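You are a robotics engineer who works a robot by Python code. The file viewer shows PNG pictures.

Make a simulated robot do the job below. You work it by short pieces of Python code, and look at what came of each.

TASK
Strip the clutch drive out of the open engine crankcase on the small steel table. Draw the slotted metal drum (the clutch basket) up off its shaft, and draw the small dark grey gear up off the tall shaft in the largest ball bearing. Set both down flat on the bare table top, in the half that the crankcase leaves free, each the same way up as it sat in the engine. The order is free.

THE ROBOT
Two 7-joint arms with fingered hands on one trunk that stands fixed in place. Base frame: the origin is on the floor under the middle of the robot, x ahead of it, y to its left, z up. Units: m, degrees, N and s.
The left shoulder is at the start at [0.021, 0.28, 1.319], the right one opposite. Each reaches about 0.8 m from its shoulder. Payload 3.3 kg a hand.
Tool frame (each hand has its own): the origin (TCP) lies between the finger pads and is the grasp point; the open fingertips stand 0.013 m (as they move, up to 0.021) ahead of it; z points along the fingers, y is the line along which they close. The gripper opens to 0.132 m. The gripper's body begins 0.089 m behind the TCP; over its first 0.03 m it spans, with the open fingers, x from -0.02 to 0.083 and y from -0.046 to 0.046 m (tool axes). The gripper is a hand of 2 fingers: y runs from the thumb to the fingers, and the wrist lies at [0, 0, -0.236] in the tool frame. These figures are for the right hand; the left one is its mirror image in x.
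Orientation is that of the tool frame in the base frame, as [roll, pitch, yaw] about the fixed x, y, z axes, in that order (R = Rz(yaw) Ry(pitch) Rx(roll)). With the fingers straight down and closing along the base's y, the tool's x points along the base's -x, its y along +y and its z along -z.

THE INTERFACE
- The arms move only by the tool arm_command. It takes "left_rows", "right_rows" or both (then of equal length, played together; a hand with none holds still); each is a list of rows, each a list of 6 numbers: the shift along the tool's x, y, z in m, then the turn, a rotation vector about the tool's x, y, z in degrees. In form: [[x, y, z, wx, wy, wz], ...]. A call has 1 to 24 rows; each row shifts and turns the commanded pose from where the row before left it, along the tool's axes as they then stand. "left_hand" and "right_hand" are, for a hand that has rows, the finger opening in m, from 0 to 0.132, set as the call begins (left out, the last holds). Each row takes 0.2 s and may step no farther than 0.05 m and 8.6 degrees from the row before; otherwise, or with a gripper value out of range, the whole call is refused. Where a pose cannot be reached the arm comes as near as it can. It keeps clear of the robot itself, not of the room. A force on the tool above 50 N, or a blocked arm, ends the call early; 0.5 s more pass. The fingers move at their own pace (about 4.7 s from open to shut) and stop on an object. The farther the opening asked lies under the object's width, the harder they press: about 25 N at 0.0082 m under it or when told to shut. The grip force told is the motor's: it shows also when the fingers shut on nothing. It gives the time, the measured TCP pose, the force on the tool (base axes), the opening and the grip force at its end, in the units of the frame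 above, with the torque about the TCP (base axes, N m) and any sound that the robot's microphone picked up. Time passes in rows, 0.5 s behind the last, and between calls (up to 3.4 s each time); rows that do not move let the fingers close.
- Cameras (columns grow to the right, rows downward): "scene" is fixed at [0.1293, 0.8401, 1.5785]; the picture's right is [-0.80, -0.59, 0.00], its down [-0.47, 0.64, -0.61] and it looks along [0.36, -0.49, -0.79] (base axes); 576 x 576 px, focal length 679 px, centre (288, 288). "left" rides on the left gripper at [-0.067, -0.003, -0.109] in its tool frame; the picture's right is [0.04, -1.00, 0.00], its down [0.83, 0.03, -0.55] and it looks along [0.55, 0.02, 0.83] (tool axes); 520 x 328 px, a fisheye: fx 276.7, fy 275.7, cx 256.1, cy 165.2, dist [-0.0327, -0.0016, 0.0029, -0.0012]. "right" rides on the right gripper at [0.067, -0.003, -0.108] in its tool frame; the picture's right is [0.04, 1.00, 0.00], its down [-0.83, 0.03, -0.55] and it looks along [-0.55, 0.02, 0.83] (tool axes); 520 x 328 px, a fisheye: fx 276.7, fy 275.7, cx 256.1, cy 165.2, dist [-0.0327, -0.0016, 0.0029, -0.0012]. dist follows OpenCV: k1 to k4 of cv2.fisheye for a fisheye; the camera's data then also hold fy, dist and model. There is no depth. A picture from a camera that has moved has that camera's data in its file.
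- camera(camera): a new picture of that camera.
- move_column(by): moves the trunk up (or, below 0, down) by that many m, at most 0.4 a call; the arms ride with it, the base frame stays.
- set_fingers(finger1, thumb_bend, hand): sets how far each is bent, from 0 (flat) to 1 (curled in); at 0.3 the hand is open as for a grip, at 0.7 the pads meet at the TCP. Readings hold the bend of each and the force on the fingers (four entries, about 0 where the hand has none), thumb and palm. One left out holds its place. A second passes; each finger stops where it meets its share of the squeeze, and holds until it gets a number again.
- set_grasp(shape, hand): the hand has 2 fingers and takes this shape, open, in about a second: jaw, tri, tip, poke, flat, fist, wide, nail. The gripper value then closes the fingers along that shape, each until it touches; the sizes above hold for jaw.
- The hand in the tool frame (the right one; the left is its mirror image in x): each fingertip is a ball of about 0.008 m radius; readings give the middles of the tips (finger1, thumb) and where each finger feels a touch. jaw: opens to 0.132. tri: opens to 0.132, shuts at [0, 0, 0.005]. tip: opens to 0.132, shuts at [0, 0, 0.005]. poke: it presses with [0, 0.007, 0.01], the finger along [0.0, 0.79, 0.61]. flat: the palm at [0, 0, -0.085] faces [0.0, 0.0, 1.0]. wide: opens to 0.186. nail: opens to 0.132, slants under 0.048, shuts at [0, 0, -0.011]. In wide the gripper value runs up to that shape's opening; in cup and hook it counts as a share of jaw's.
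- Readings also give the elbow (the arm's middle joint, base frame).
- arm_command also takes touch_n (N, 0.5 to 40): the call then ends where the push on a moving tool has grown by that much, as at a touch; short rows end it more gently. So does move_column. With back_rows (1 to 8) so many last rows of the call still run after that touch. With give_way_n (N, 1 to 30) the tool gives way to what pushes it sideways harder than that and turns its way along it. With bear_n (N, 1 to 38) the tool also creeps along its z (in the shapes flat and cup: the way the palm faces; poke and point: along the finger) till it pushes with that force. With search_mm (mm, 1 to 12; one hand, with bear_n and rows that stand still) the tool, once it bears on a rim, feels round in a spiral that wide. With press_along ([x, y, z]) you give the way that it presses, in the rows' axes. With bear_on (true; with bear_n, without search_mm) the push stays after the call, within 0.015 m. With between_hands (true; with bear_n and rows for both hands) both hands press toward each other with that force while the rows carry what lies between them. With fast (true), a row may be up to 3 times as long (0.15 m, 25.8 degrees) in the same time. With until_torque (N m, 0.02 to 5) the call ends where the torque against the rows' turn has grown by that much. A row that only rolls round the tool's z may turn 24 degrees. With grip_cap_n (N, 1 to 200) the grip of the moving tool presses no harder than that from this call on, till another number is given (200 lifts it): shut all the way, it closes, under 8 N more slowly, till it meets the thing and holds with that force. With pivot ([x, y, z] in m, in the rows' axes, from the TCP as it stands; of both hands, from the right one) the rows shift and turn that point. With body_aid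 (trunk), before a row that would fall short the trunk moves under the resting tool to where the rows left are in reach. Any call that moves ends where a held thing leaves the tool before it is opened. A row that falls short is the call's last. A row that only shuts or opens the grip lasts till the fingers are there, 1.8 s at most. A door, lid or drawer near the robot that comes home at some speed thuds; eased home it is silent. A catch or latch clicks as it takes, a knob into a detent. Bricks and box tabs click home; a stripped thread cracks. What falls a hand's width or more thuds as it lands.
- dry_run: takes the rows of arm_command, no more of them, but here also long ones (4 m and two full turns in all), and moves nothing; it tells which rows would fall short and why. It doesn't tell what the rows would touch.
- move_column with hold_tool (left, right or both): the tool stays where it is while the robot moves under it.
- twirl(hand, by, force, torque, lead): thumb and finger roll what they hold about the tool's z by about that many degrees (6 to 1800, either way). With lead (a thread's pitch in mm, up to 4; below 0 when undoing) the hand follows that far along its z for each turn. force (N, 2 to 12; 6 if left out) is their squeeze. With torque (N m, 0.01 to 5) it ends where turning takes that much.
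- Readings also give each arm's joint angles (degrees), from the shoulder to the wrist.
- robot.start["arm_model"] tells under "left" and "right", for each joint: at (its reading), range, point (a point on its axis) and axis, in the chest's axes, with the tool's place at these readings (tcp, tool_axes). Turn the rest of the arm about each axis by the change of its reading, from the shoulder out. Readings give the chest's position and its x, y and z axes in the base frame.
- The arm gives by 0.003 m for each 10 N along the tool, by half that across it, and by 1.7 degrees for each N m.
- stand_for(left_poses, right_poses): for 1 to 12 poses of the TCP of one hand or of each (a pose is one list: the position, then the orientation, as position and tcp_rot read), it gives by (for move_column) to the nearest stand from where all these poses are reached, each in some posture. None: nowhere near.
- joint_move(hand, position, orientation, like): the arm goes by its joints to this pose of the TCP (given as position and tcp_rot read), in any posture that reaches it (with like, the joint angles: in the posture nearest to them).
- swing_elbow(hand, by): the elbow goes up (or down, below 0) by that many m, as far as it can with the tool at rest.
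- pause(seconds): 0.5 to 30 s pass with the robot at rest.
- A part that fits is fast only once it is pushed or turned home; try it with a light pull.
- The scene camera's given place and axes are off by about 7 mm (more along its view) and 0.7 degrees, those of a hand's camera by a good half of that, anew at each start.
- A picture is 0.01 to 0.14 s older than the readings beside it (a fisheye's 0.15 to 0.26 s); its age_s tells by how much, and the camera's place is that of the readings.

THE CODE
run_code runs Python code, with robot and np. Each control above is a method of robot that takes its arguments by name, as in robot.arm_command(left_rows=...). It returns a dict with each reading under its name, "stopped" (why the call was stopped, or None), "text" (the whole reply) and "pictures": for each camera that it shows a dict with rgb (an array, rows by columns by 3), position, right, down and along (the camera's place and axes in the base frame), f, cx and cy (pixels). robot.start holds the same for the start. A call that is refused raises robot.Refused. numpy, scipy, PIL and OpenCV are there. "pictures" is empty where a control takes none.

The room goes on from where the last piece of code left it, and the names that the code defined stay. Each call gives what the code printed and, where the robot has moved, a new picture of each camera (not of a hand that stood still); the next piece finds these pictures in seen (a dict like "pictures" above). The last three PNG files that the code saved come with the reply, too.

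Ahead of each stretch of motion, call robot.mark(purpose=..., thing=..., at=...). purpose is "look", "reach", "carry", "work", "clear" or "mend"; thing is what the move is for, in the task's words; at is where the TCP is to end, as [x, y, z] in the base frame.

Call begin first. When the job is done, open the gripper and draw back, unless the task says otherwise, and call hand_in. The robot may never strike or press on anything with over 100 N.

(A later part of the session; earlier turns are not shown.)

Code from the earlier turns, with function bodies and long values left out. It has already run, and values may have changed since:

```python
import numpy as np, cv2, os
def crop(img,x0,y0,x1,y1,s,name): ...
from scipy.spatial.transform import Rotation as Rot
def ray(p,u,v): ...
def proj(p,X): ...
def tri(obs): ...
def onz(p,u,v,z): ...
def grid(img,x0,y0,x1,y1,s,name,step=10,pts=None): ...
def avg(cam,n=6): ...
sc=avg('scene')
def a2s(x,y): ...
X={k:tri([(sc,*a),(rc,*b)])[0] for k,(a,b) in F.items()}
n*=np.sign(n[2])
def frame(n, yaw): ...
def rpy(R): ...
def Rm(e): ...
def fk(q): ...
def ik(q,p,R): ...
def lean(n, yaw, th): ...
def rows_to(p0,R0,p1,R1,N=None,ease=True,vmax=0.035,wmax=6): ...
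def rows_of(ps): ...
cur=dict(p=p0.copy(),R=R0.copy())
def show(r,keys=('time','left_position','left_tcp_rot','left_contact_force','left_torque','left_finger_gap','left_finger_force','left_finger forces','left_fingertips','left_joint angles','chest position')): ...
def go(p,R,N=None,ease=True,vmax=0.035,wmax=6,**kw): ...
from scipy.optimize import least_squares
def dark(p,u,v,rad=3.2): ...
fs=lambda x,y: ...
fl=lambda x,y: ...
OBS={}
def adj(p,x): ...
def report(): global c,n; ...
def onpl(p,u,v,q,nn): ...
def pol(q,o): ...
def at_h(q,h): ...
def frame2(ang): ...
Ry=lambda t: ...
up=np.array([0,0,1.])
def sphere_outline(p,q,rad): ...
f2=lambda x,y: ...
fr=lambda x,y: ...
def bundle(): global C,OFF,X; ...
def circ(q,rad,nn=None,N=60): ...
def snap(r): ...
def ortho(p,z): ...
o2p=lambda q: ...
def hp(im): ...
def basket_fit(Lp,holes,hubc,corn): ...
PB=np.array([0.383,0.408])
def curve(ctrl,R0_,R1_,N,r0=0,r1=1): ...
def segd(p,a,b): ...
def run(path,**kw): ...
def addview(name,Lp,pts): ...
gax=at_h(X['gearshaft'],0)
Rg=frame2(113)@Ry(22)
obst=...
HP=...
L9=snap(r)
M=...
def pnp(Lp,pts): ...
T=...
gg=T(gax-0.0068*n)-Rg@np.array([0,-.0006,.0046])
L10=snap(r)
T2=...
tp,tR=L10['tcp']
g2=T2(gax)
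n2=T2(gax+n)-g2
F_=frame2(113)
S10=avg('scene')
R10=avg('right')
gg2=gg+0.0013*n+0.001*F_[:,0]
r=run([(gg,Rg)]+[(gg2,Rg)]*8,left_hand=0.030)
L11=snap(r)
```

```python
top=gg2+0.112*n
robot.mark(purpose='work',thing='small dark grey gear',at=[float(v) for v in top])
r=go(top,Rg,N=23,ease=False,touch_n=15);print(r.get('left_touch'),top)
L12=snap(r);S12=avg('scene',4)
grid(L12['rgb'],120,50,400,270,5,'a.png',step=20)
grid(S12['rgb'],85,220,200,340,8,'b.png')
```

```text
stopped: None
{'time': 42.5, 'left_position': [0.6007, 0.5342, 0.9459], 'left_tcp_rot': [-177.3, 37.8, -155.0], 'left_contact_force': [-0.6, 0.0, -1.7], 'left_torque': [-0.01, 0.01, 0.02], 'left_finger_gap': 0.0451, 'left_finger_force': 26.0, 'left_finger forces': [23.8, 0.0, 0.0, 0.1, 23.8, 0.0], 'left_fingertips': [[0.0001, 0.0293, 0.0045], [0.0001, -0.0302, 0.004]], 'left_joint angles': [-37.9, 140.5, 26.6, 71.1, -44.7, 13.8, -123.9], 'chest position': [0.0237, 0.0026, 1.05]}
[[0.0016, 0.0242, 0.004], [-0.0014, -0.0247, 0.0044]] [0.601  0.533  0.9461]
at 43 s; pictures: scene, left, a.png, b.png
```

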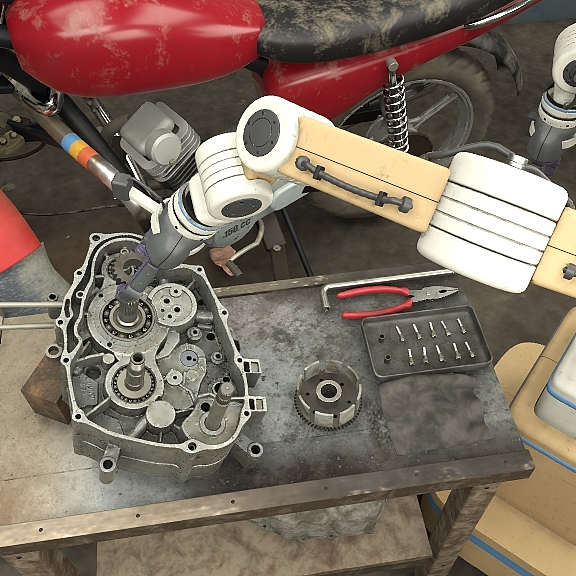

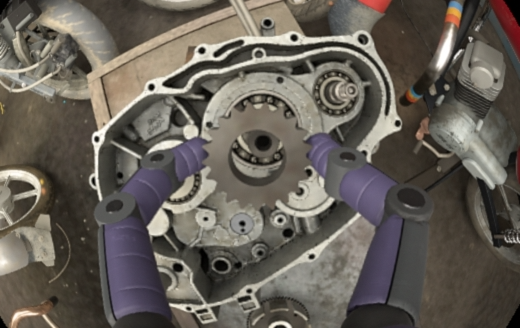

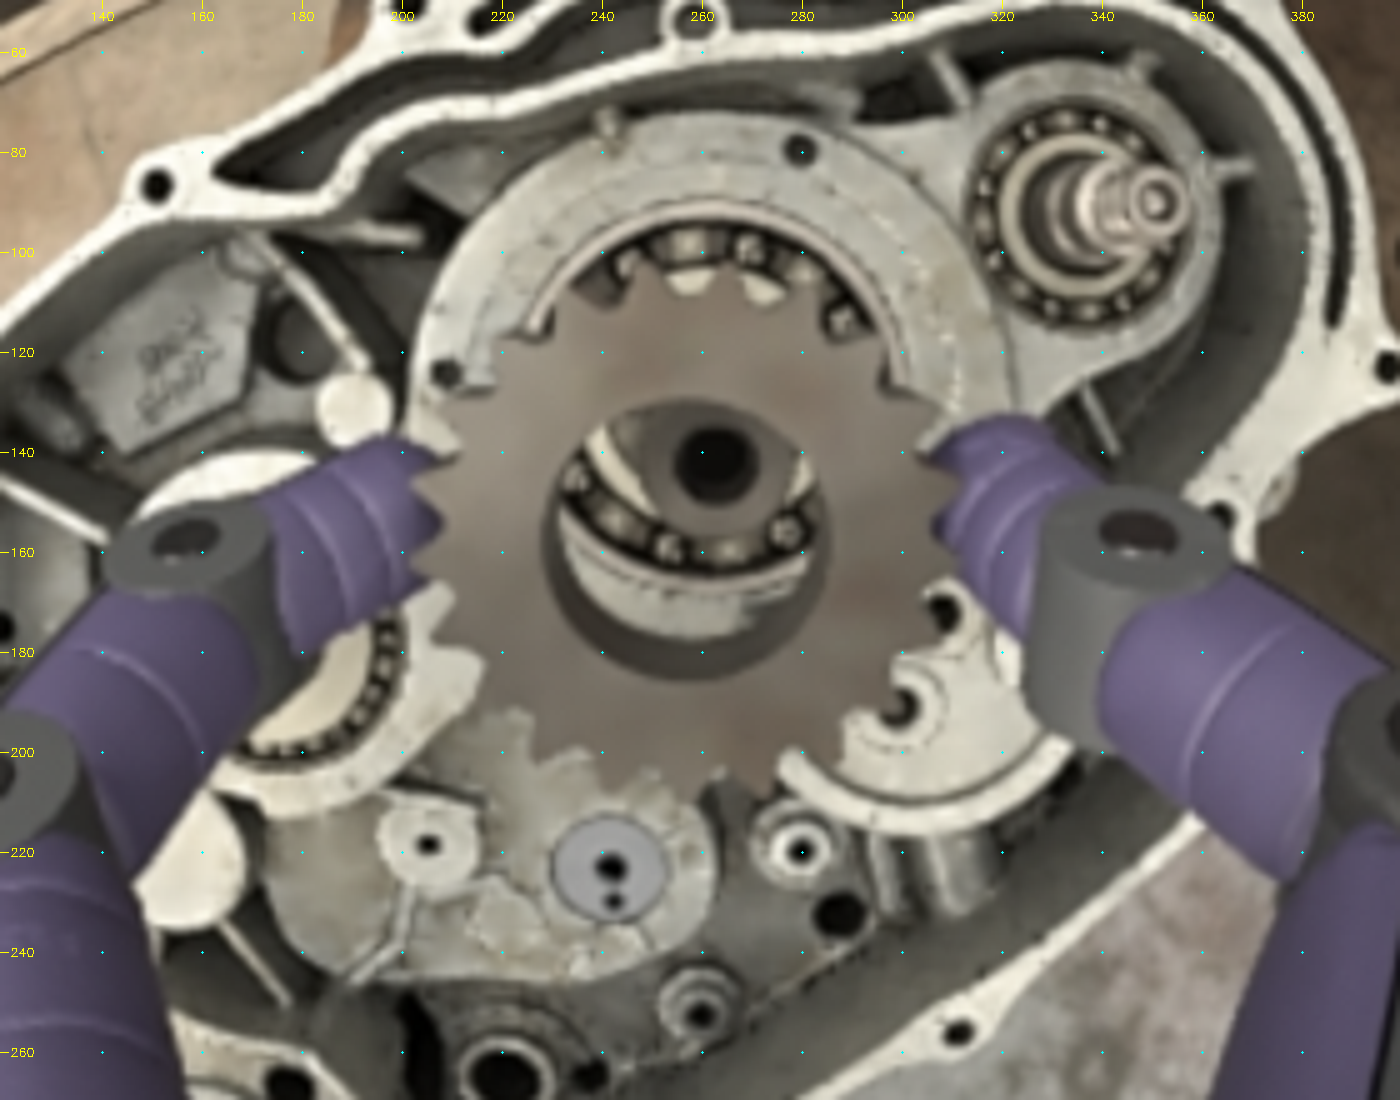

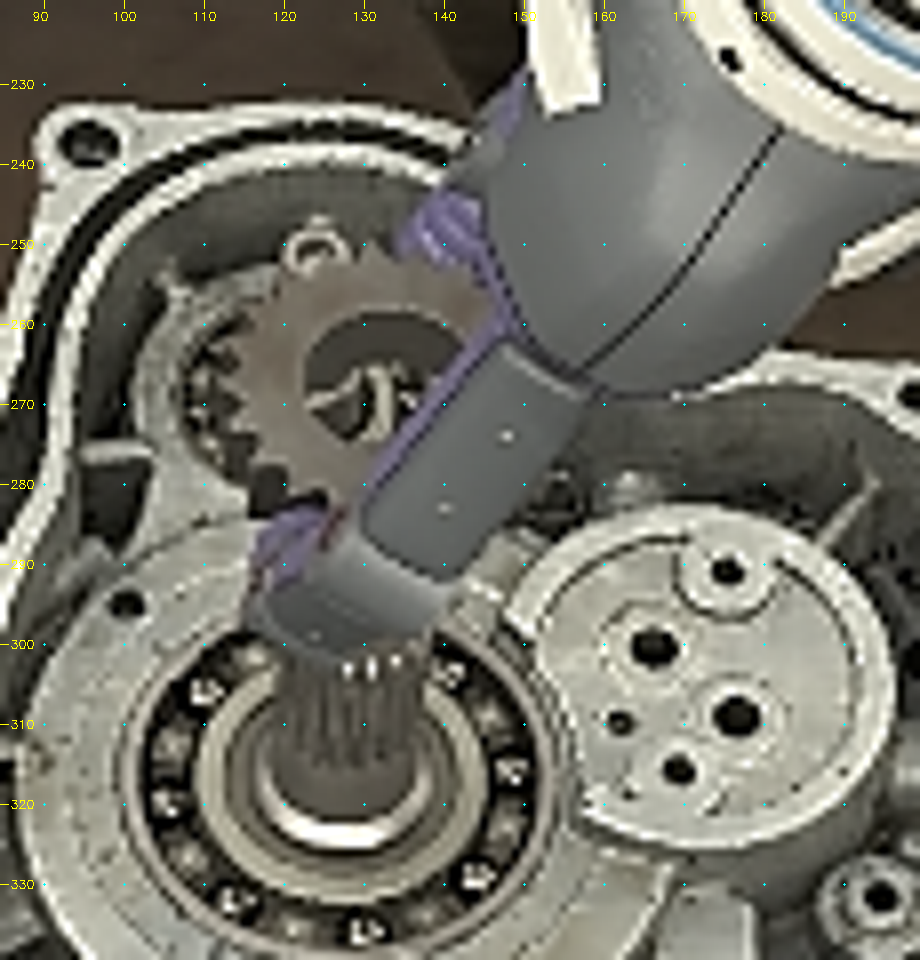

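```python
a12=adj(L12,OFF['l'])
cf1=onz(a12,85,76,.668);cf2=onz(C['L2'],104,48,.668);cn1=onz(C['sc'],534,465,.668);cn2=onz(C['sc'],455,262,.668)
print(cf1,cf2,cn1,cn2);u_=(cf2-cn1)/np.linalg.norm(cf2-cn1);PG=np.array([0.482,0.342])
print('length',np.linalg.norm(cf2-cn1),'basket',(np.array([*PB,.668])-cn1)@u_,'gear',(np.array([*PG,.668])-cn1)@u_)
tp,tR=L11['tcp'];nin=tR.T@n2;print('gear axis in tool',nin)
Rq=frame(up,5)@Ry(22);fix=Rot.align_vectors([up],[Rq@nin])[0];print(fix.as_rotvec(degrees=True));Rq=fix.as_matrix()@Rq
path=curve([cur['p'],[.55,.44,.96],[.49,.345,.92],[*PG,.82],[*PG,.692]],cur['R'],Rq,19,0,.85)
HP2=np.r_[HP,circ(np.array([0,0,.013]),.027,nin,12)]
obst['rim7']=(X['rim7'],X['rim9']);obst['basket']=(np.array([*PB,.66]),np.array([*PB,.70]))
for p,R in path[::2]+[(np.array([*PG,.673]),Rq)]:
    print(p,{k:float(round(segd(p+HP2@R.T,*v),3)) for k,v in obst.items()})
print(robot.dry_run(left_rows=rows_of(path+[(np.array([*PG,.668]),Rq)]))['text'])
grid(S10['rgb'],200,260,420,460,5,'a.png',pts=proj(C['sc'],np.r_[circ(np.array([*PG,.658]),.026,up),[np.array([*PG,.658])+s*.055*Rq[:,1] for s in(1,-1)]]))
```

```text
[0.6493 0.8899 0.668 ] [0.6549 0.8879 0.668 ] [0.0856 0.3232 0.668 ] [0.3563 0.0523 0.668 ]
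length 0.8018659638311297 basket 0.270848036813109 gear 0.2946521594358095
gear axis in tool [-0.3736 -0.0018 -0.9276]
[-0.1076  0.0502  0.    ]
[0.601  0.533  0.9461] {'kick': 0.149, 'crank': 0.033, 'main': 0.081, 'bal': 0.082, 'ears': 0.197, 'rim': 0.136, 'rim7': 0.131, 'basket': 0.327}
[0.595  0.5221 0.9475] {'kick': 0.15, 'crank': 0.032, 'main': 0.084, 'bal': 0.084, 'ears': 0.192, 'rim': 0.131, 'rim7': 0.129, 'basket': 0.32}
[0.5784 0.4927 0.9483] {'kick': 0.148, 'crank': 0.037, 'main': 0.097, 'bal': 0.092, 'ears': 0.178, 'rim': 0.12, 'rim7': 0.123, 'basket': 0.302}
[0.5538 0.4507 0.9415] {'kick': 0.145, 'crank': 0.075, 'main': 0.124, 'bal': 0.112, 'ears': 0.16, 'rim': 0.112, 'rim7': 0.113, 'basket': 0.275}
[0.5255 0.4045 0.9183] {'kick': 0.151, 'crank': 0.127, 'main': 0.162, 'bal': 0.146, 'ears': 0.139, 'rim': 0.097, 'rim7': 0.101, 'basket': 0.238}
[0.5016 0.3678 0.8731] {'kick': 0.165, 'crank': 0.168, 'main': 0.193, 'bal': 0.184, 'ears': 0.11, 'rim': 0.085, 'rim7': 0.098, 'basket': 0.19}
[0.4884 0.3493 0.8156] {'kick': 0.178, 'crank': 0.17, 'main': 0.215, 'bal': 0.192, 'ears': 0.086, 'rim': 0.086, 'rim7': 0.112, 'basket': 0.142}
[0.4834 0.3433 0.7613] {'kick': 0.185, 'crank': 0.18, 'main': 0.217, 'bal': 0.19, 'ears': 0.075, 'rim': 0.09, 'rim7': 0.108, 'basket': 0.108}
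[0.4822 0.3421 0.7191] {'kick': 0.188, 'crank': 0.189, 'main': 0.222, 'bal': 0.196, 'ears': 0.078, 'rim': 0.076, 'rim7': 0.097, 'basket': 0.096}
[0.482  0.342  0.6952] {'kick': 0.192, 'crank': 0.195, 'main': 0.225, 'bal': 0.203, 'ears': 0.088, 'rim': 0.075, 'rim7': 0.099, 'basket': 0.086}
[0.482 0.342 0.673] {'kick': 0.198, 'crank': 0.2, 'main': 0.228, 'bal': 0.209, 'ears': 0.096, 'rim': 0.08, 'rim7': 0.106, 'basket': 0.071}
every row is in reach
left fingertips at the last pose, as now bent (base frame): [[0.482, 0.372, 0.663], [0.487, 0.312, 0.664]]
at 43 s; pictures: scene, a.png
```

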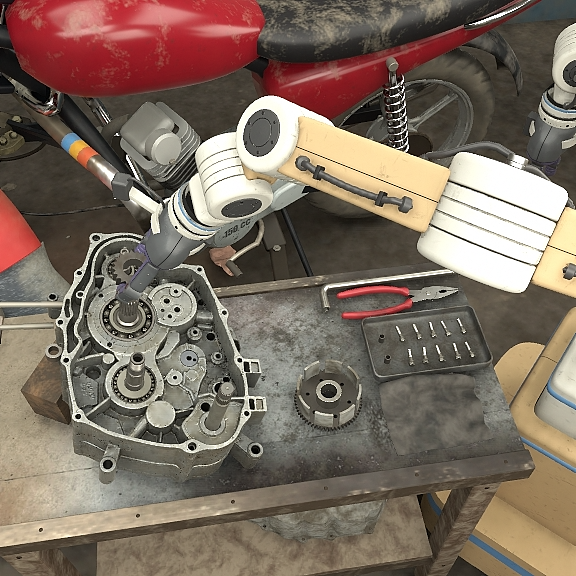

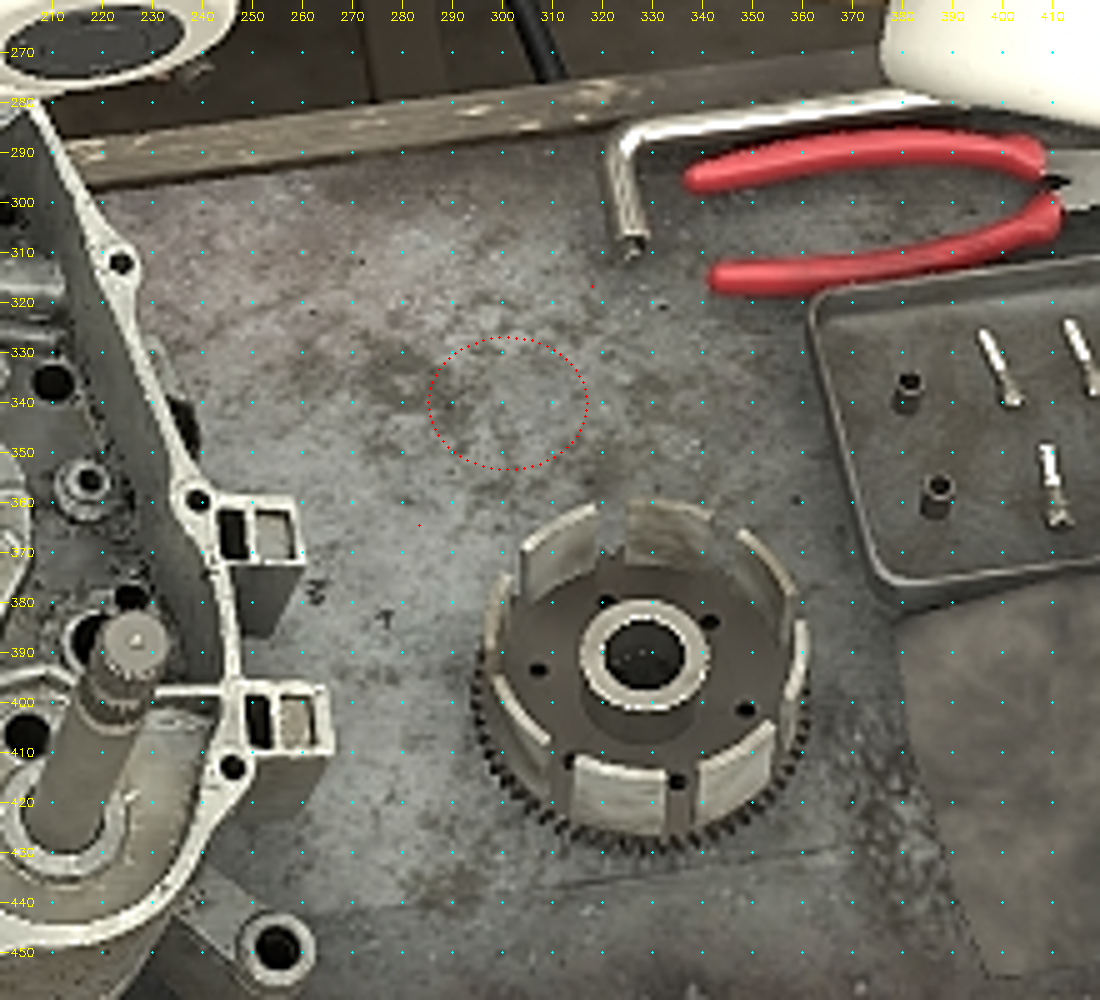

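```python
PG=np.array([0.485,0.346])
path=curve([cur['p'],[.55,.44,.96],[.49,.345,.92],[*PG,.82],[*PG,.69]],cur['R'],Rq,19,0,.85)
robot.mark(purpose='carry',thing='small dark grey gear',at=[float(PG[0]),float(PG[1]),0.672])
r=run(path)
if not r['stopped']:
    L13=snap(r)
    r=go(np.array([*PG,.664]),Rq,N=12,ease=False,touch_n=4);print(r.get('left_touch'))
L14=snap(r);R14=avg('right',4)
grid(L14['rgb'],120,50,400,270,5,'a.png',step=20)
grid(R14['rgb'],390,160,490,260,9,'b.png')
```

```text
stopped: None
{'time': 46.6, 'left_position': [0.4847, 0.3451, 0.6898], 'left_tcp_rot': [-179.6, 22.1, -175.0], 'left_contact_force': [-0.4, -0.5, -2.6], 'left_torque': [0.0, 0.0, 0.0], 'left_finger_gap': 0.0451, 'left_finger_force': 25.1, 'left_finger forces': [23.7, 0.1, 0.0, 0.0, 23.8, 0.1], 'left_fingertips': [[0.0001, 0.0293, 0.0045], [0.0001, -0.0302, 0.004]], 'left_joint angles': [-65.2, 140.9, 37.4, 103.8, -38.2, -14.0, -115.9], 'chest position': [0.0237, 0.0021, 1.0506]}
stopped: stopped in row 9 (left hand): the force on the tool changed by as much as was asked; the commanded pose now lies on the row's line, as far along as the tool got
{'time': 49.0, 'left_position': [0.4867, 0.3451, 0.6742], 'left_tcp_rot': [-179.6, 22.3, -175.0], 'left_contact_force': [-0.3, 0.5, -0.1], 'left_torque': [0.06, 0.01, 0.0], 'left_finger_gap': 0.0451, 'left_finger_force': 25.0, 'left_finger forces': [25.5, 0.0, 0.1, 0.1, 24.0, 0.0], 'left_fingertips': [[0.0001, 0.0293, 0.0045], [0.0001, -0.0302, 0.004]], 'left_joint angles': [-66.0, 143.1, 33.9, 102.5, -34.3, -14.1, -115.3], 'chest position': [0.0219, 0.0016, 1.0485]}
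[[0.0005, 0.0257, 0.0051], [-0.0014, -0.0249, 0.0039]]
at 49 s; pictures: scene, left, a.png, b.png
```

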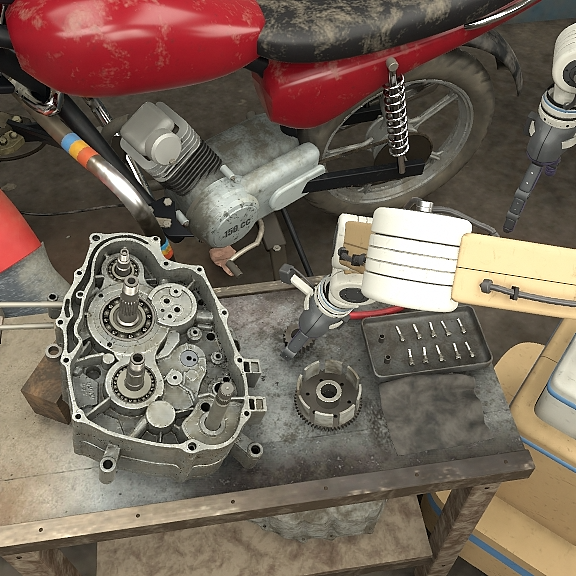

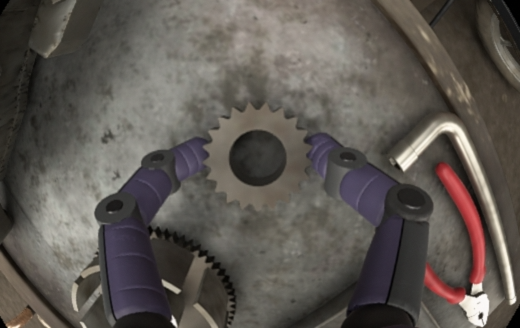

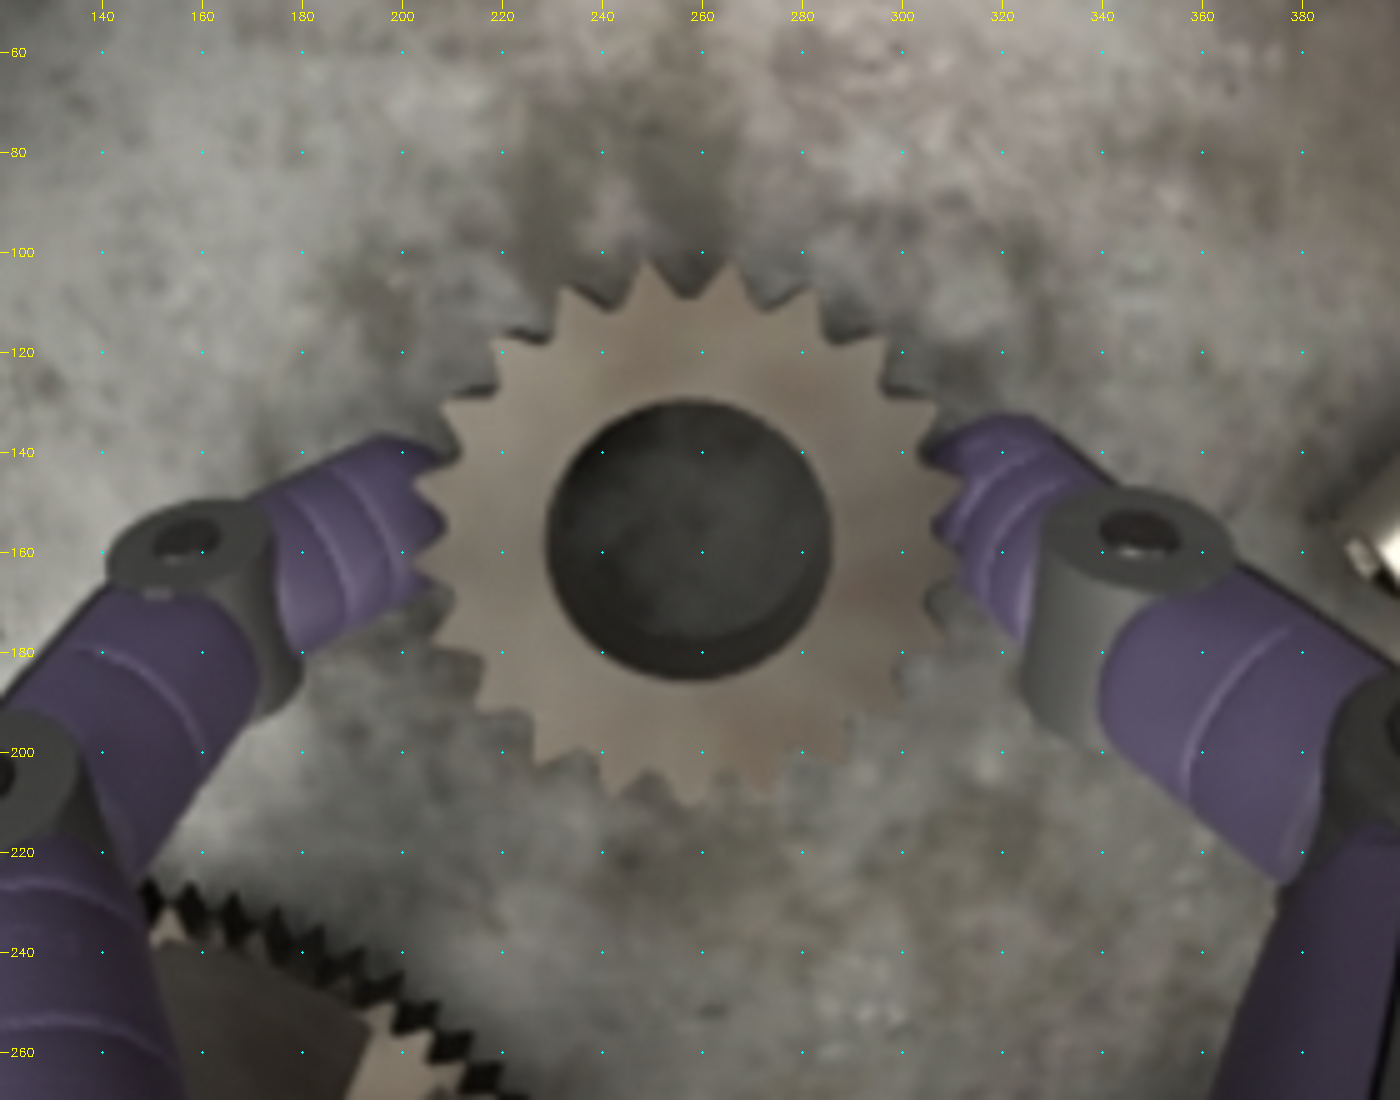

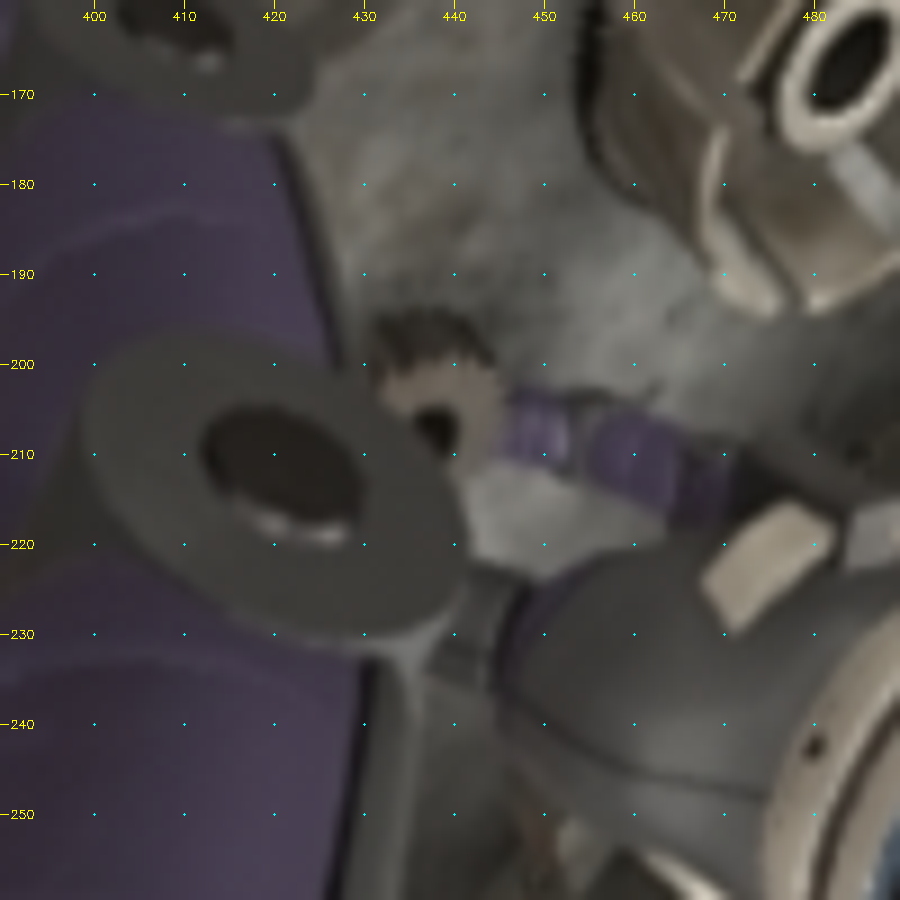

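```python
end=np.array([0.42,0.335,0.87])
robot.mark(purpose='clear',thing='small dark grey gear',at=[float(v) for v in end])
r=robot.arm_command(left_rows=[[0]*6],left_hand=0.07);show(r)
if r['left_finger_gap']>0.063:
    r=run(curve([cur['p'],cur['p']+[0,0,.1],end],cur['R'],cur['R'],11))
S15=avg('scene');L15=snap(r);R15=avg('right',4)
grid(S15['rgb'],30,220,520,490,2.8,'a.png',step=50)
grid(L15['rgb'],0,0,520,328,2.8,'b.png',step=40)
d=np.abs(S15['rgb'].astype(int)-sc['rgb']).max(2);crop(np.clip(d*3,0,255).astype(np.uint8),0,200,576,576,2,'c.png')
```

```text
stopped: None
{'time': 50.5, 'left_position': [0.4853, 0.3444, 0.6748], 'left_tcp_rot': [-179.5, 22.3, -175.0], 'left_contact_force': [-0.2, 0.2, 0.0], 'left_torque': [0.04, -0.02, 0.0], 'left_finger_gap': 0.0747, 'left_finger_force': 0.0, 'left_finger forces': [0.4, 0.0, 0.0, 0.0, 0.0, 0.0], 'left_fingertips': [[0.0002, 0.0477, 0.0055], [0.0008, -0.0443, 0.0034]], 'left_joint angles': [-65.9, 143.0, 33.9, 102.7, -34.2, -14.2, -115.2], 'chest position': [0.022, 0.0014, 1.0485]}
stopped: None
{'time': 53.2, 'left_position': [0.4185, 0.3352, 0.8694], 'left_tcp_rot': [-179.5, 22.3, -174.9], 'left_contact_force': [0.7, -0.8, -0.2], 'left_torque': [-0.01, 0.03, 0.0], 'left_finger_gap': 0.07, 'left_finger_force': 0.0, 'left_finger forces': [0.0, 0.0, 0.0, 0.1, 0.0, 0.0], 'left_fingertips': [[-0.0004, 0.0437, 0.0047], [0.0008, -0.0443, 0.0034]], 'left_joint angles': [-28.8, 134.8, 41.0, 127.5, -59.2, 4.4, -101.9], 'chest position': [0.0214, 0.0016, 1.0488]}
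at 53 s; pictures: scene, left, a.png, b.png, c.png
```

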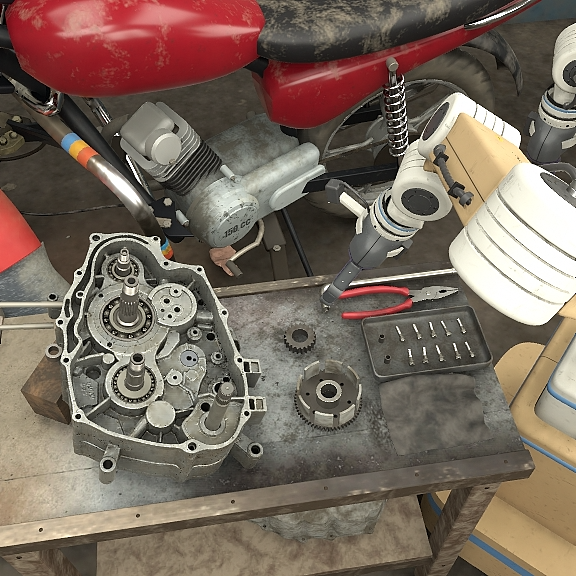

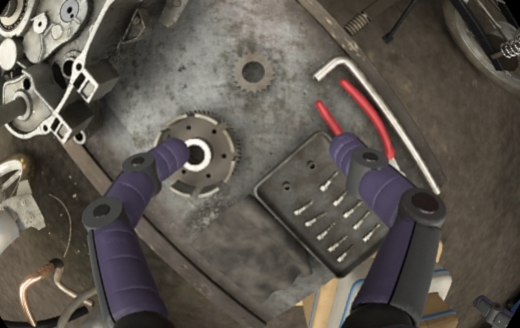

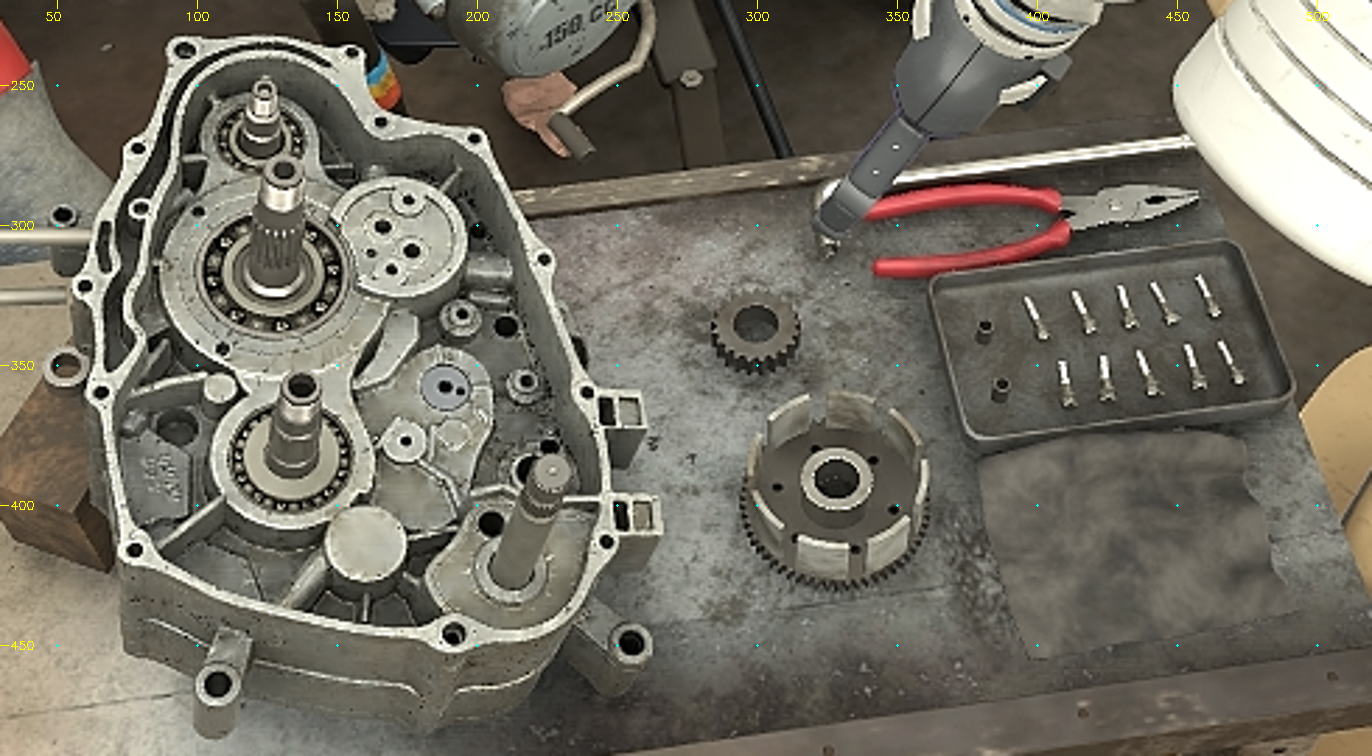

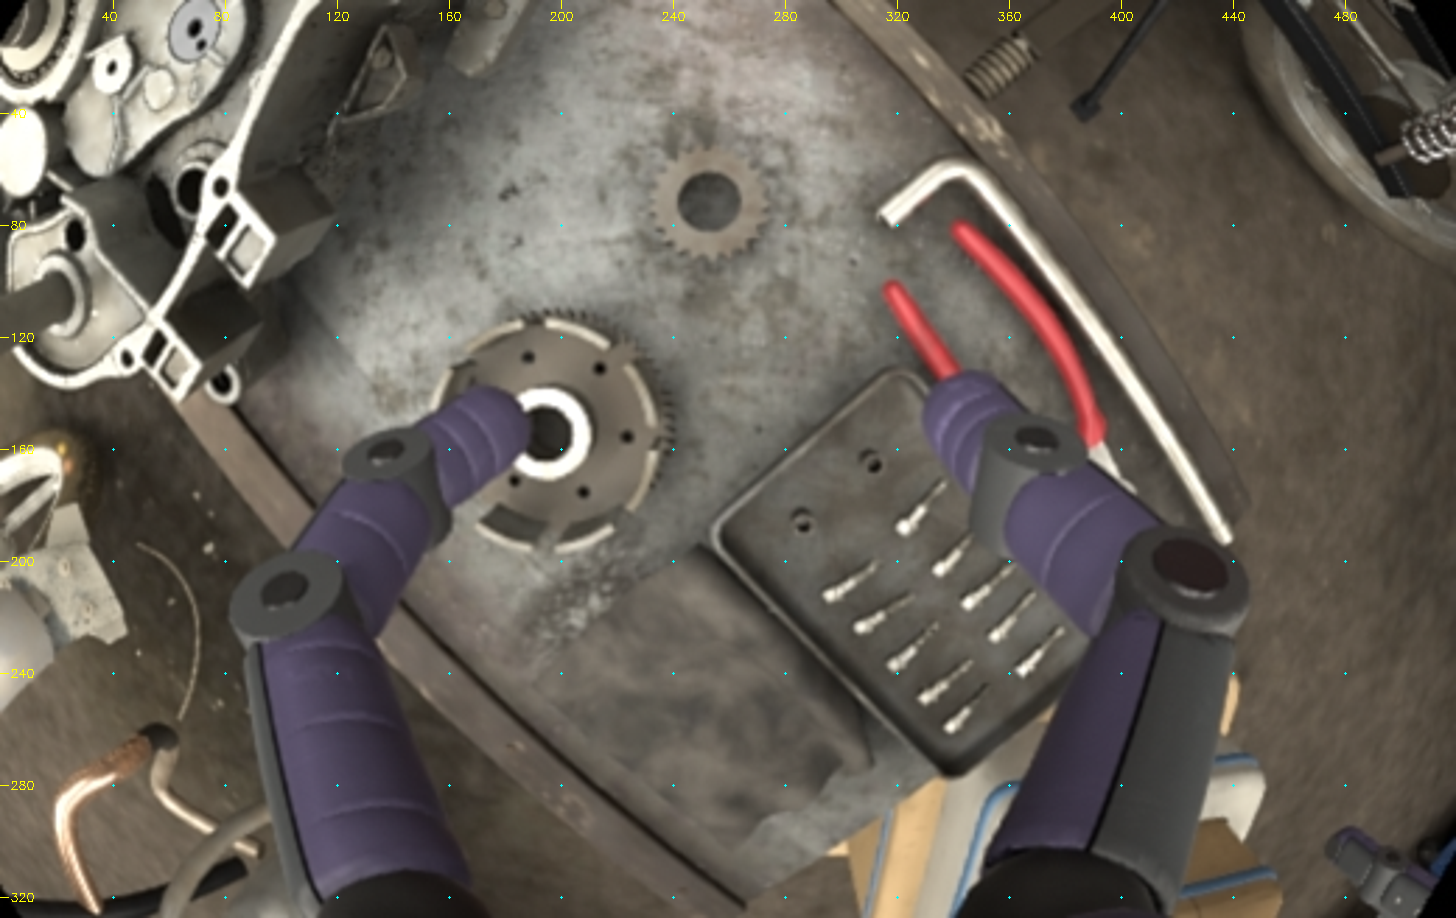

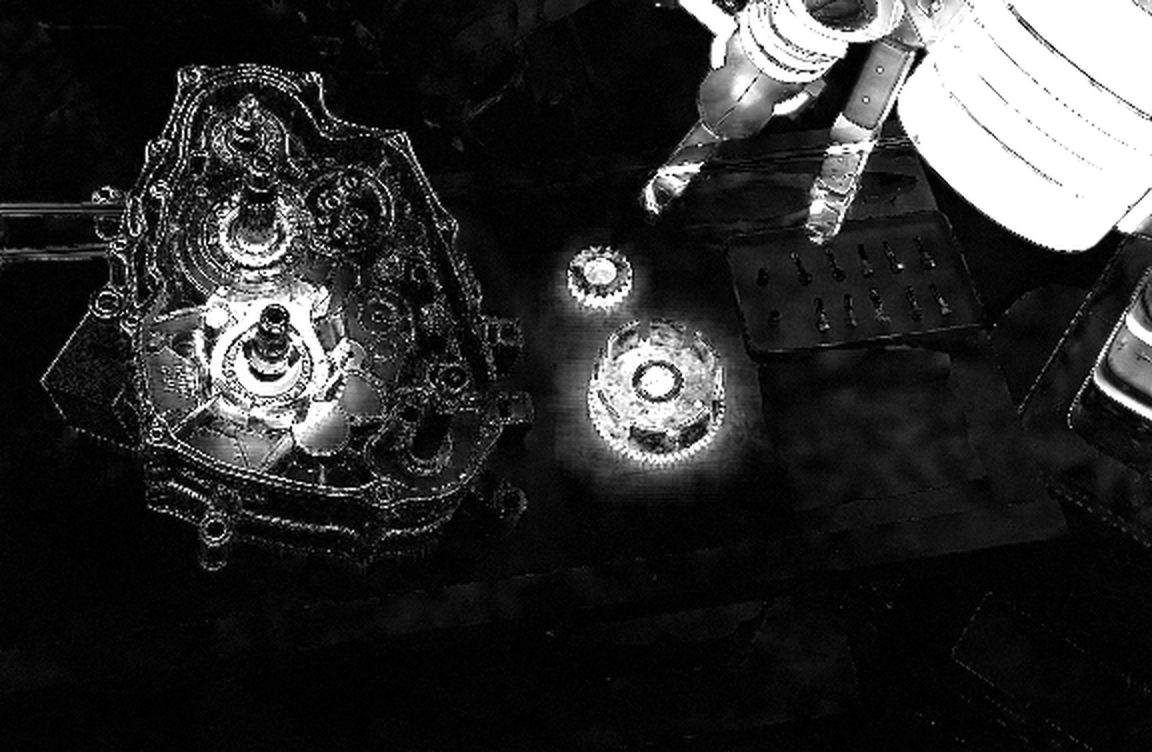

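```python
print({k:(np.array(dark(S15,*OBS[k]['sc'],3.3))-dark(sc,*OBS[k]['sc'],3.3)).round(2) for k in('rim1','rim3','rim4','rim7','rim9','p1')},'px; 1 px is about 1.3 mm')
a15=adj(L15,OFF['l'])
for nm,s_,l_ in(('gear top',(756,323),(709,201)),('basket hub top',(837,478),(547,433))):
    q,e=tri([(C['sc'],30+s_[0]/2.8-.5,220+s_[1]/2.8-.5),(a15,*f2(*l_))]);print(nm,q,e,'along table',(q-cn1)@u_)
```

```text
{'rim1': array([-0.03, -0.15]), 'rim3': array([ 0.24, -0.07]), 'rim4': array([ 0.17, -0.58]), 'rim7': array([ 0.45, -0.08]), 'rim9': array([ 0.73, -0.64]), 'p1': array([ 0.44, -0.19])} px; 1 px is about 1.3 mm
gear top [0.4846 0.3448 0.6748] [0.00116817249339031, 0.0011681724933904365] along table 0.298515812298185
basket hub top [0.3853 0.407  0.6866] [0.0010933246668420446, 0.001093324666842231] along table 0.2717324990349016
at 53 s; pictures: none, as the robot has not moved
```

Request:
hand_in()

```text
Handed in.
```

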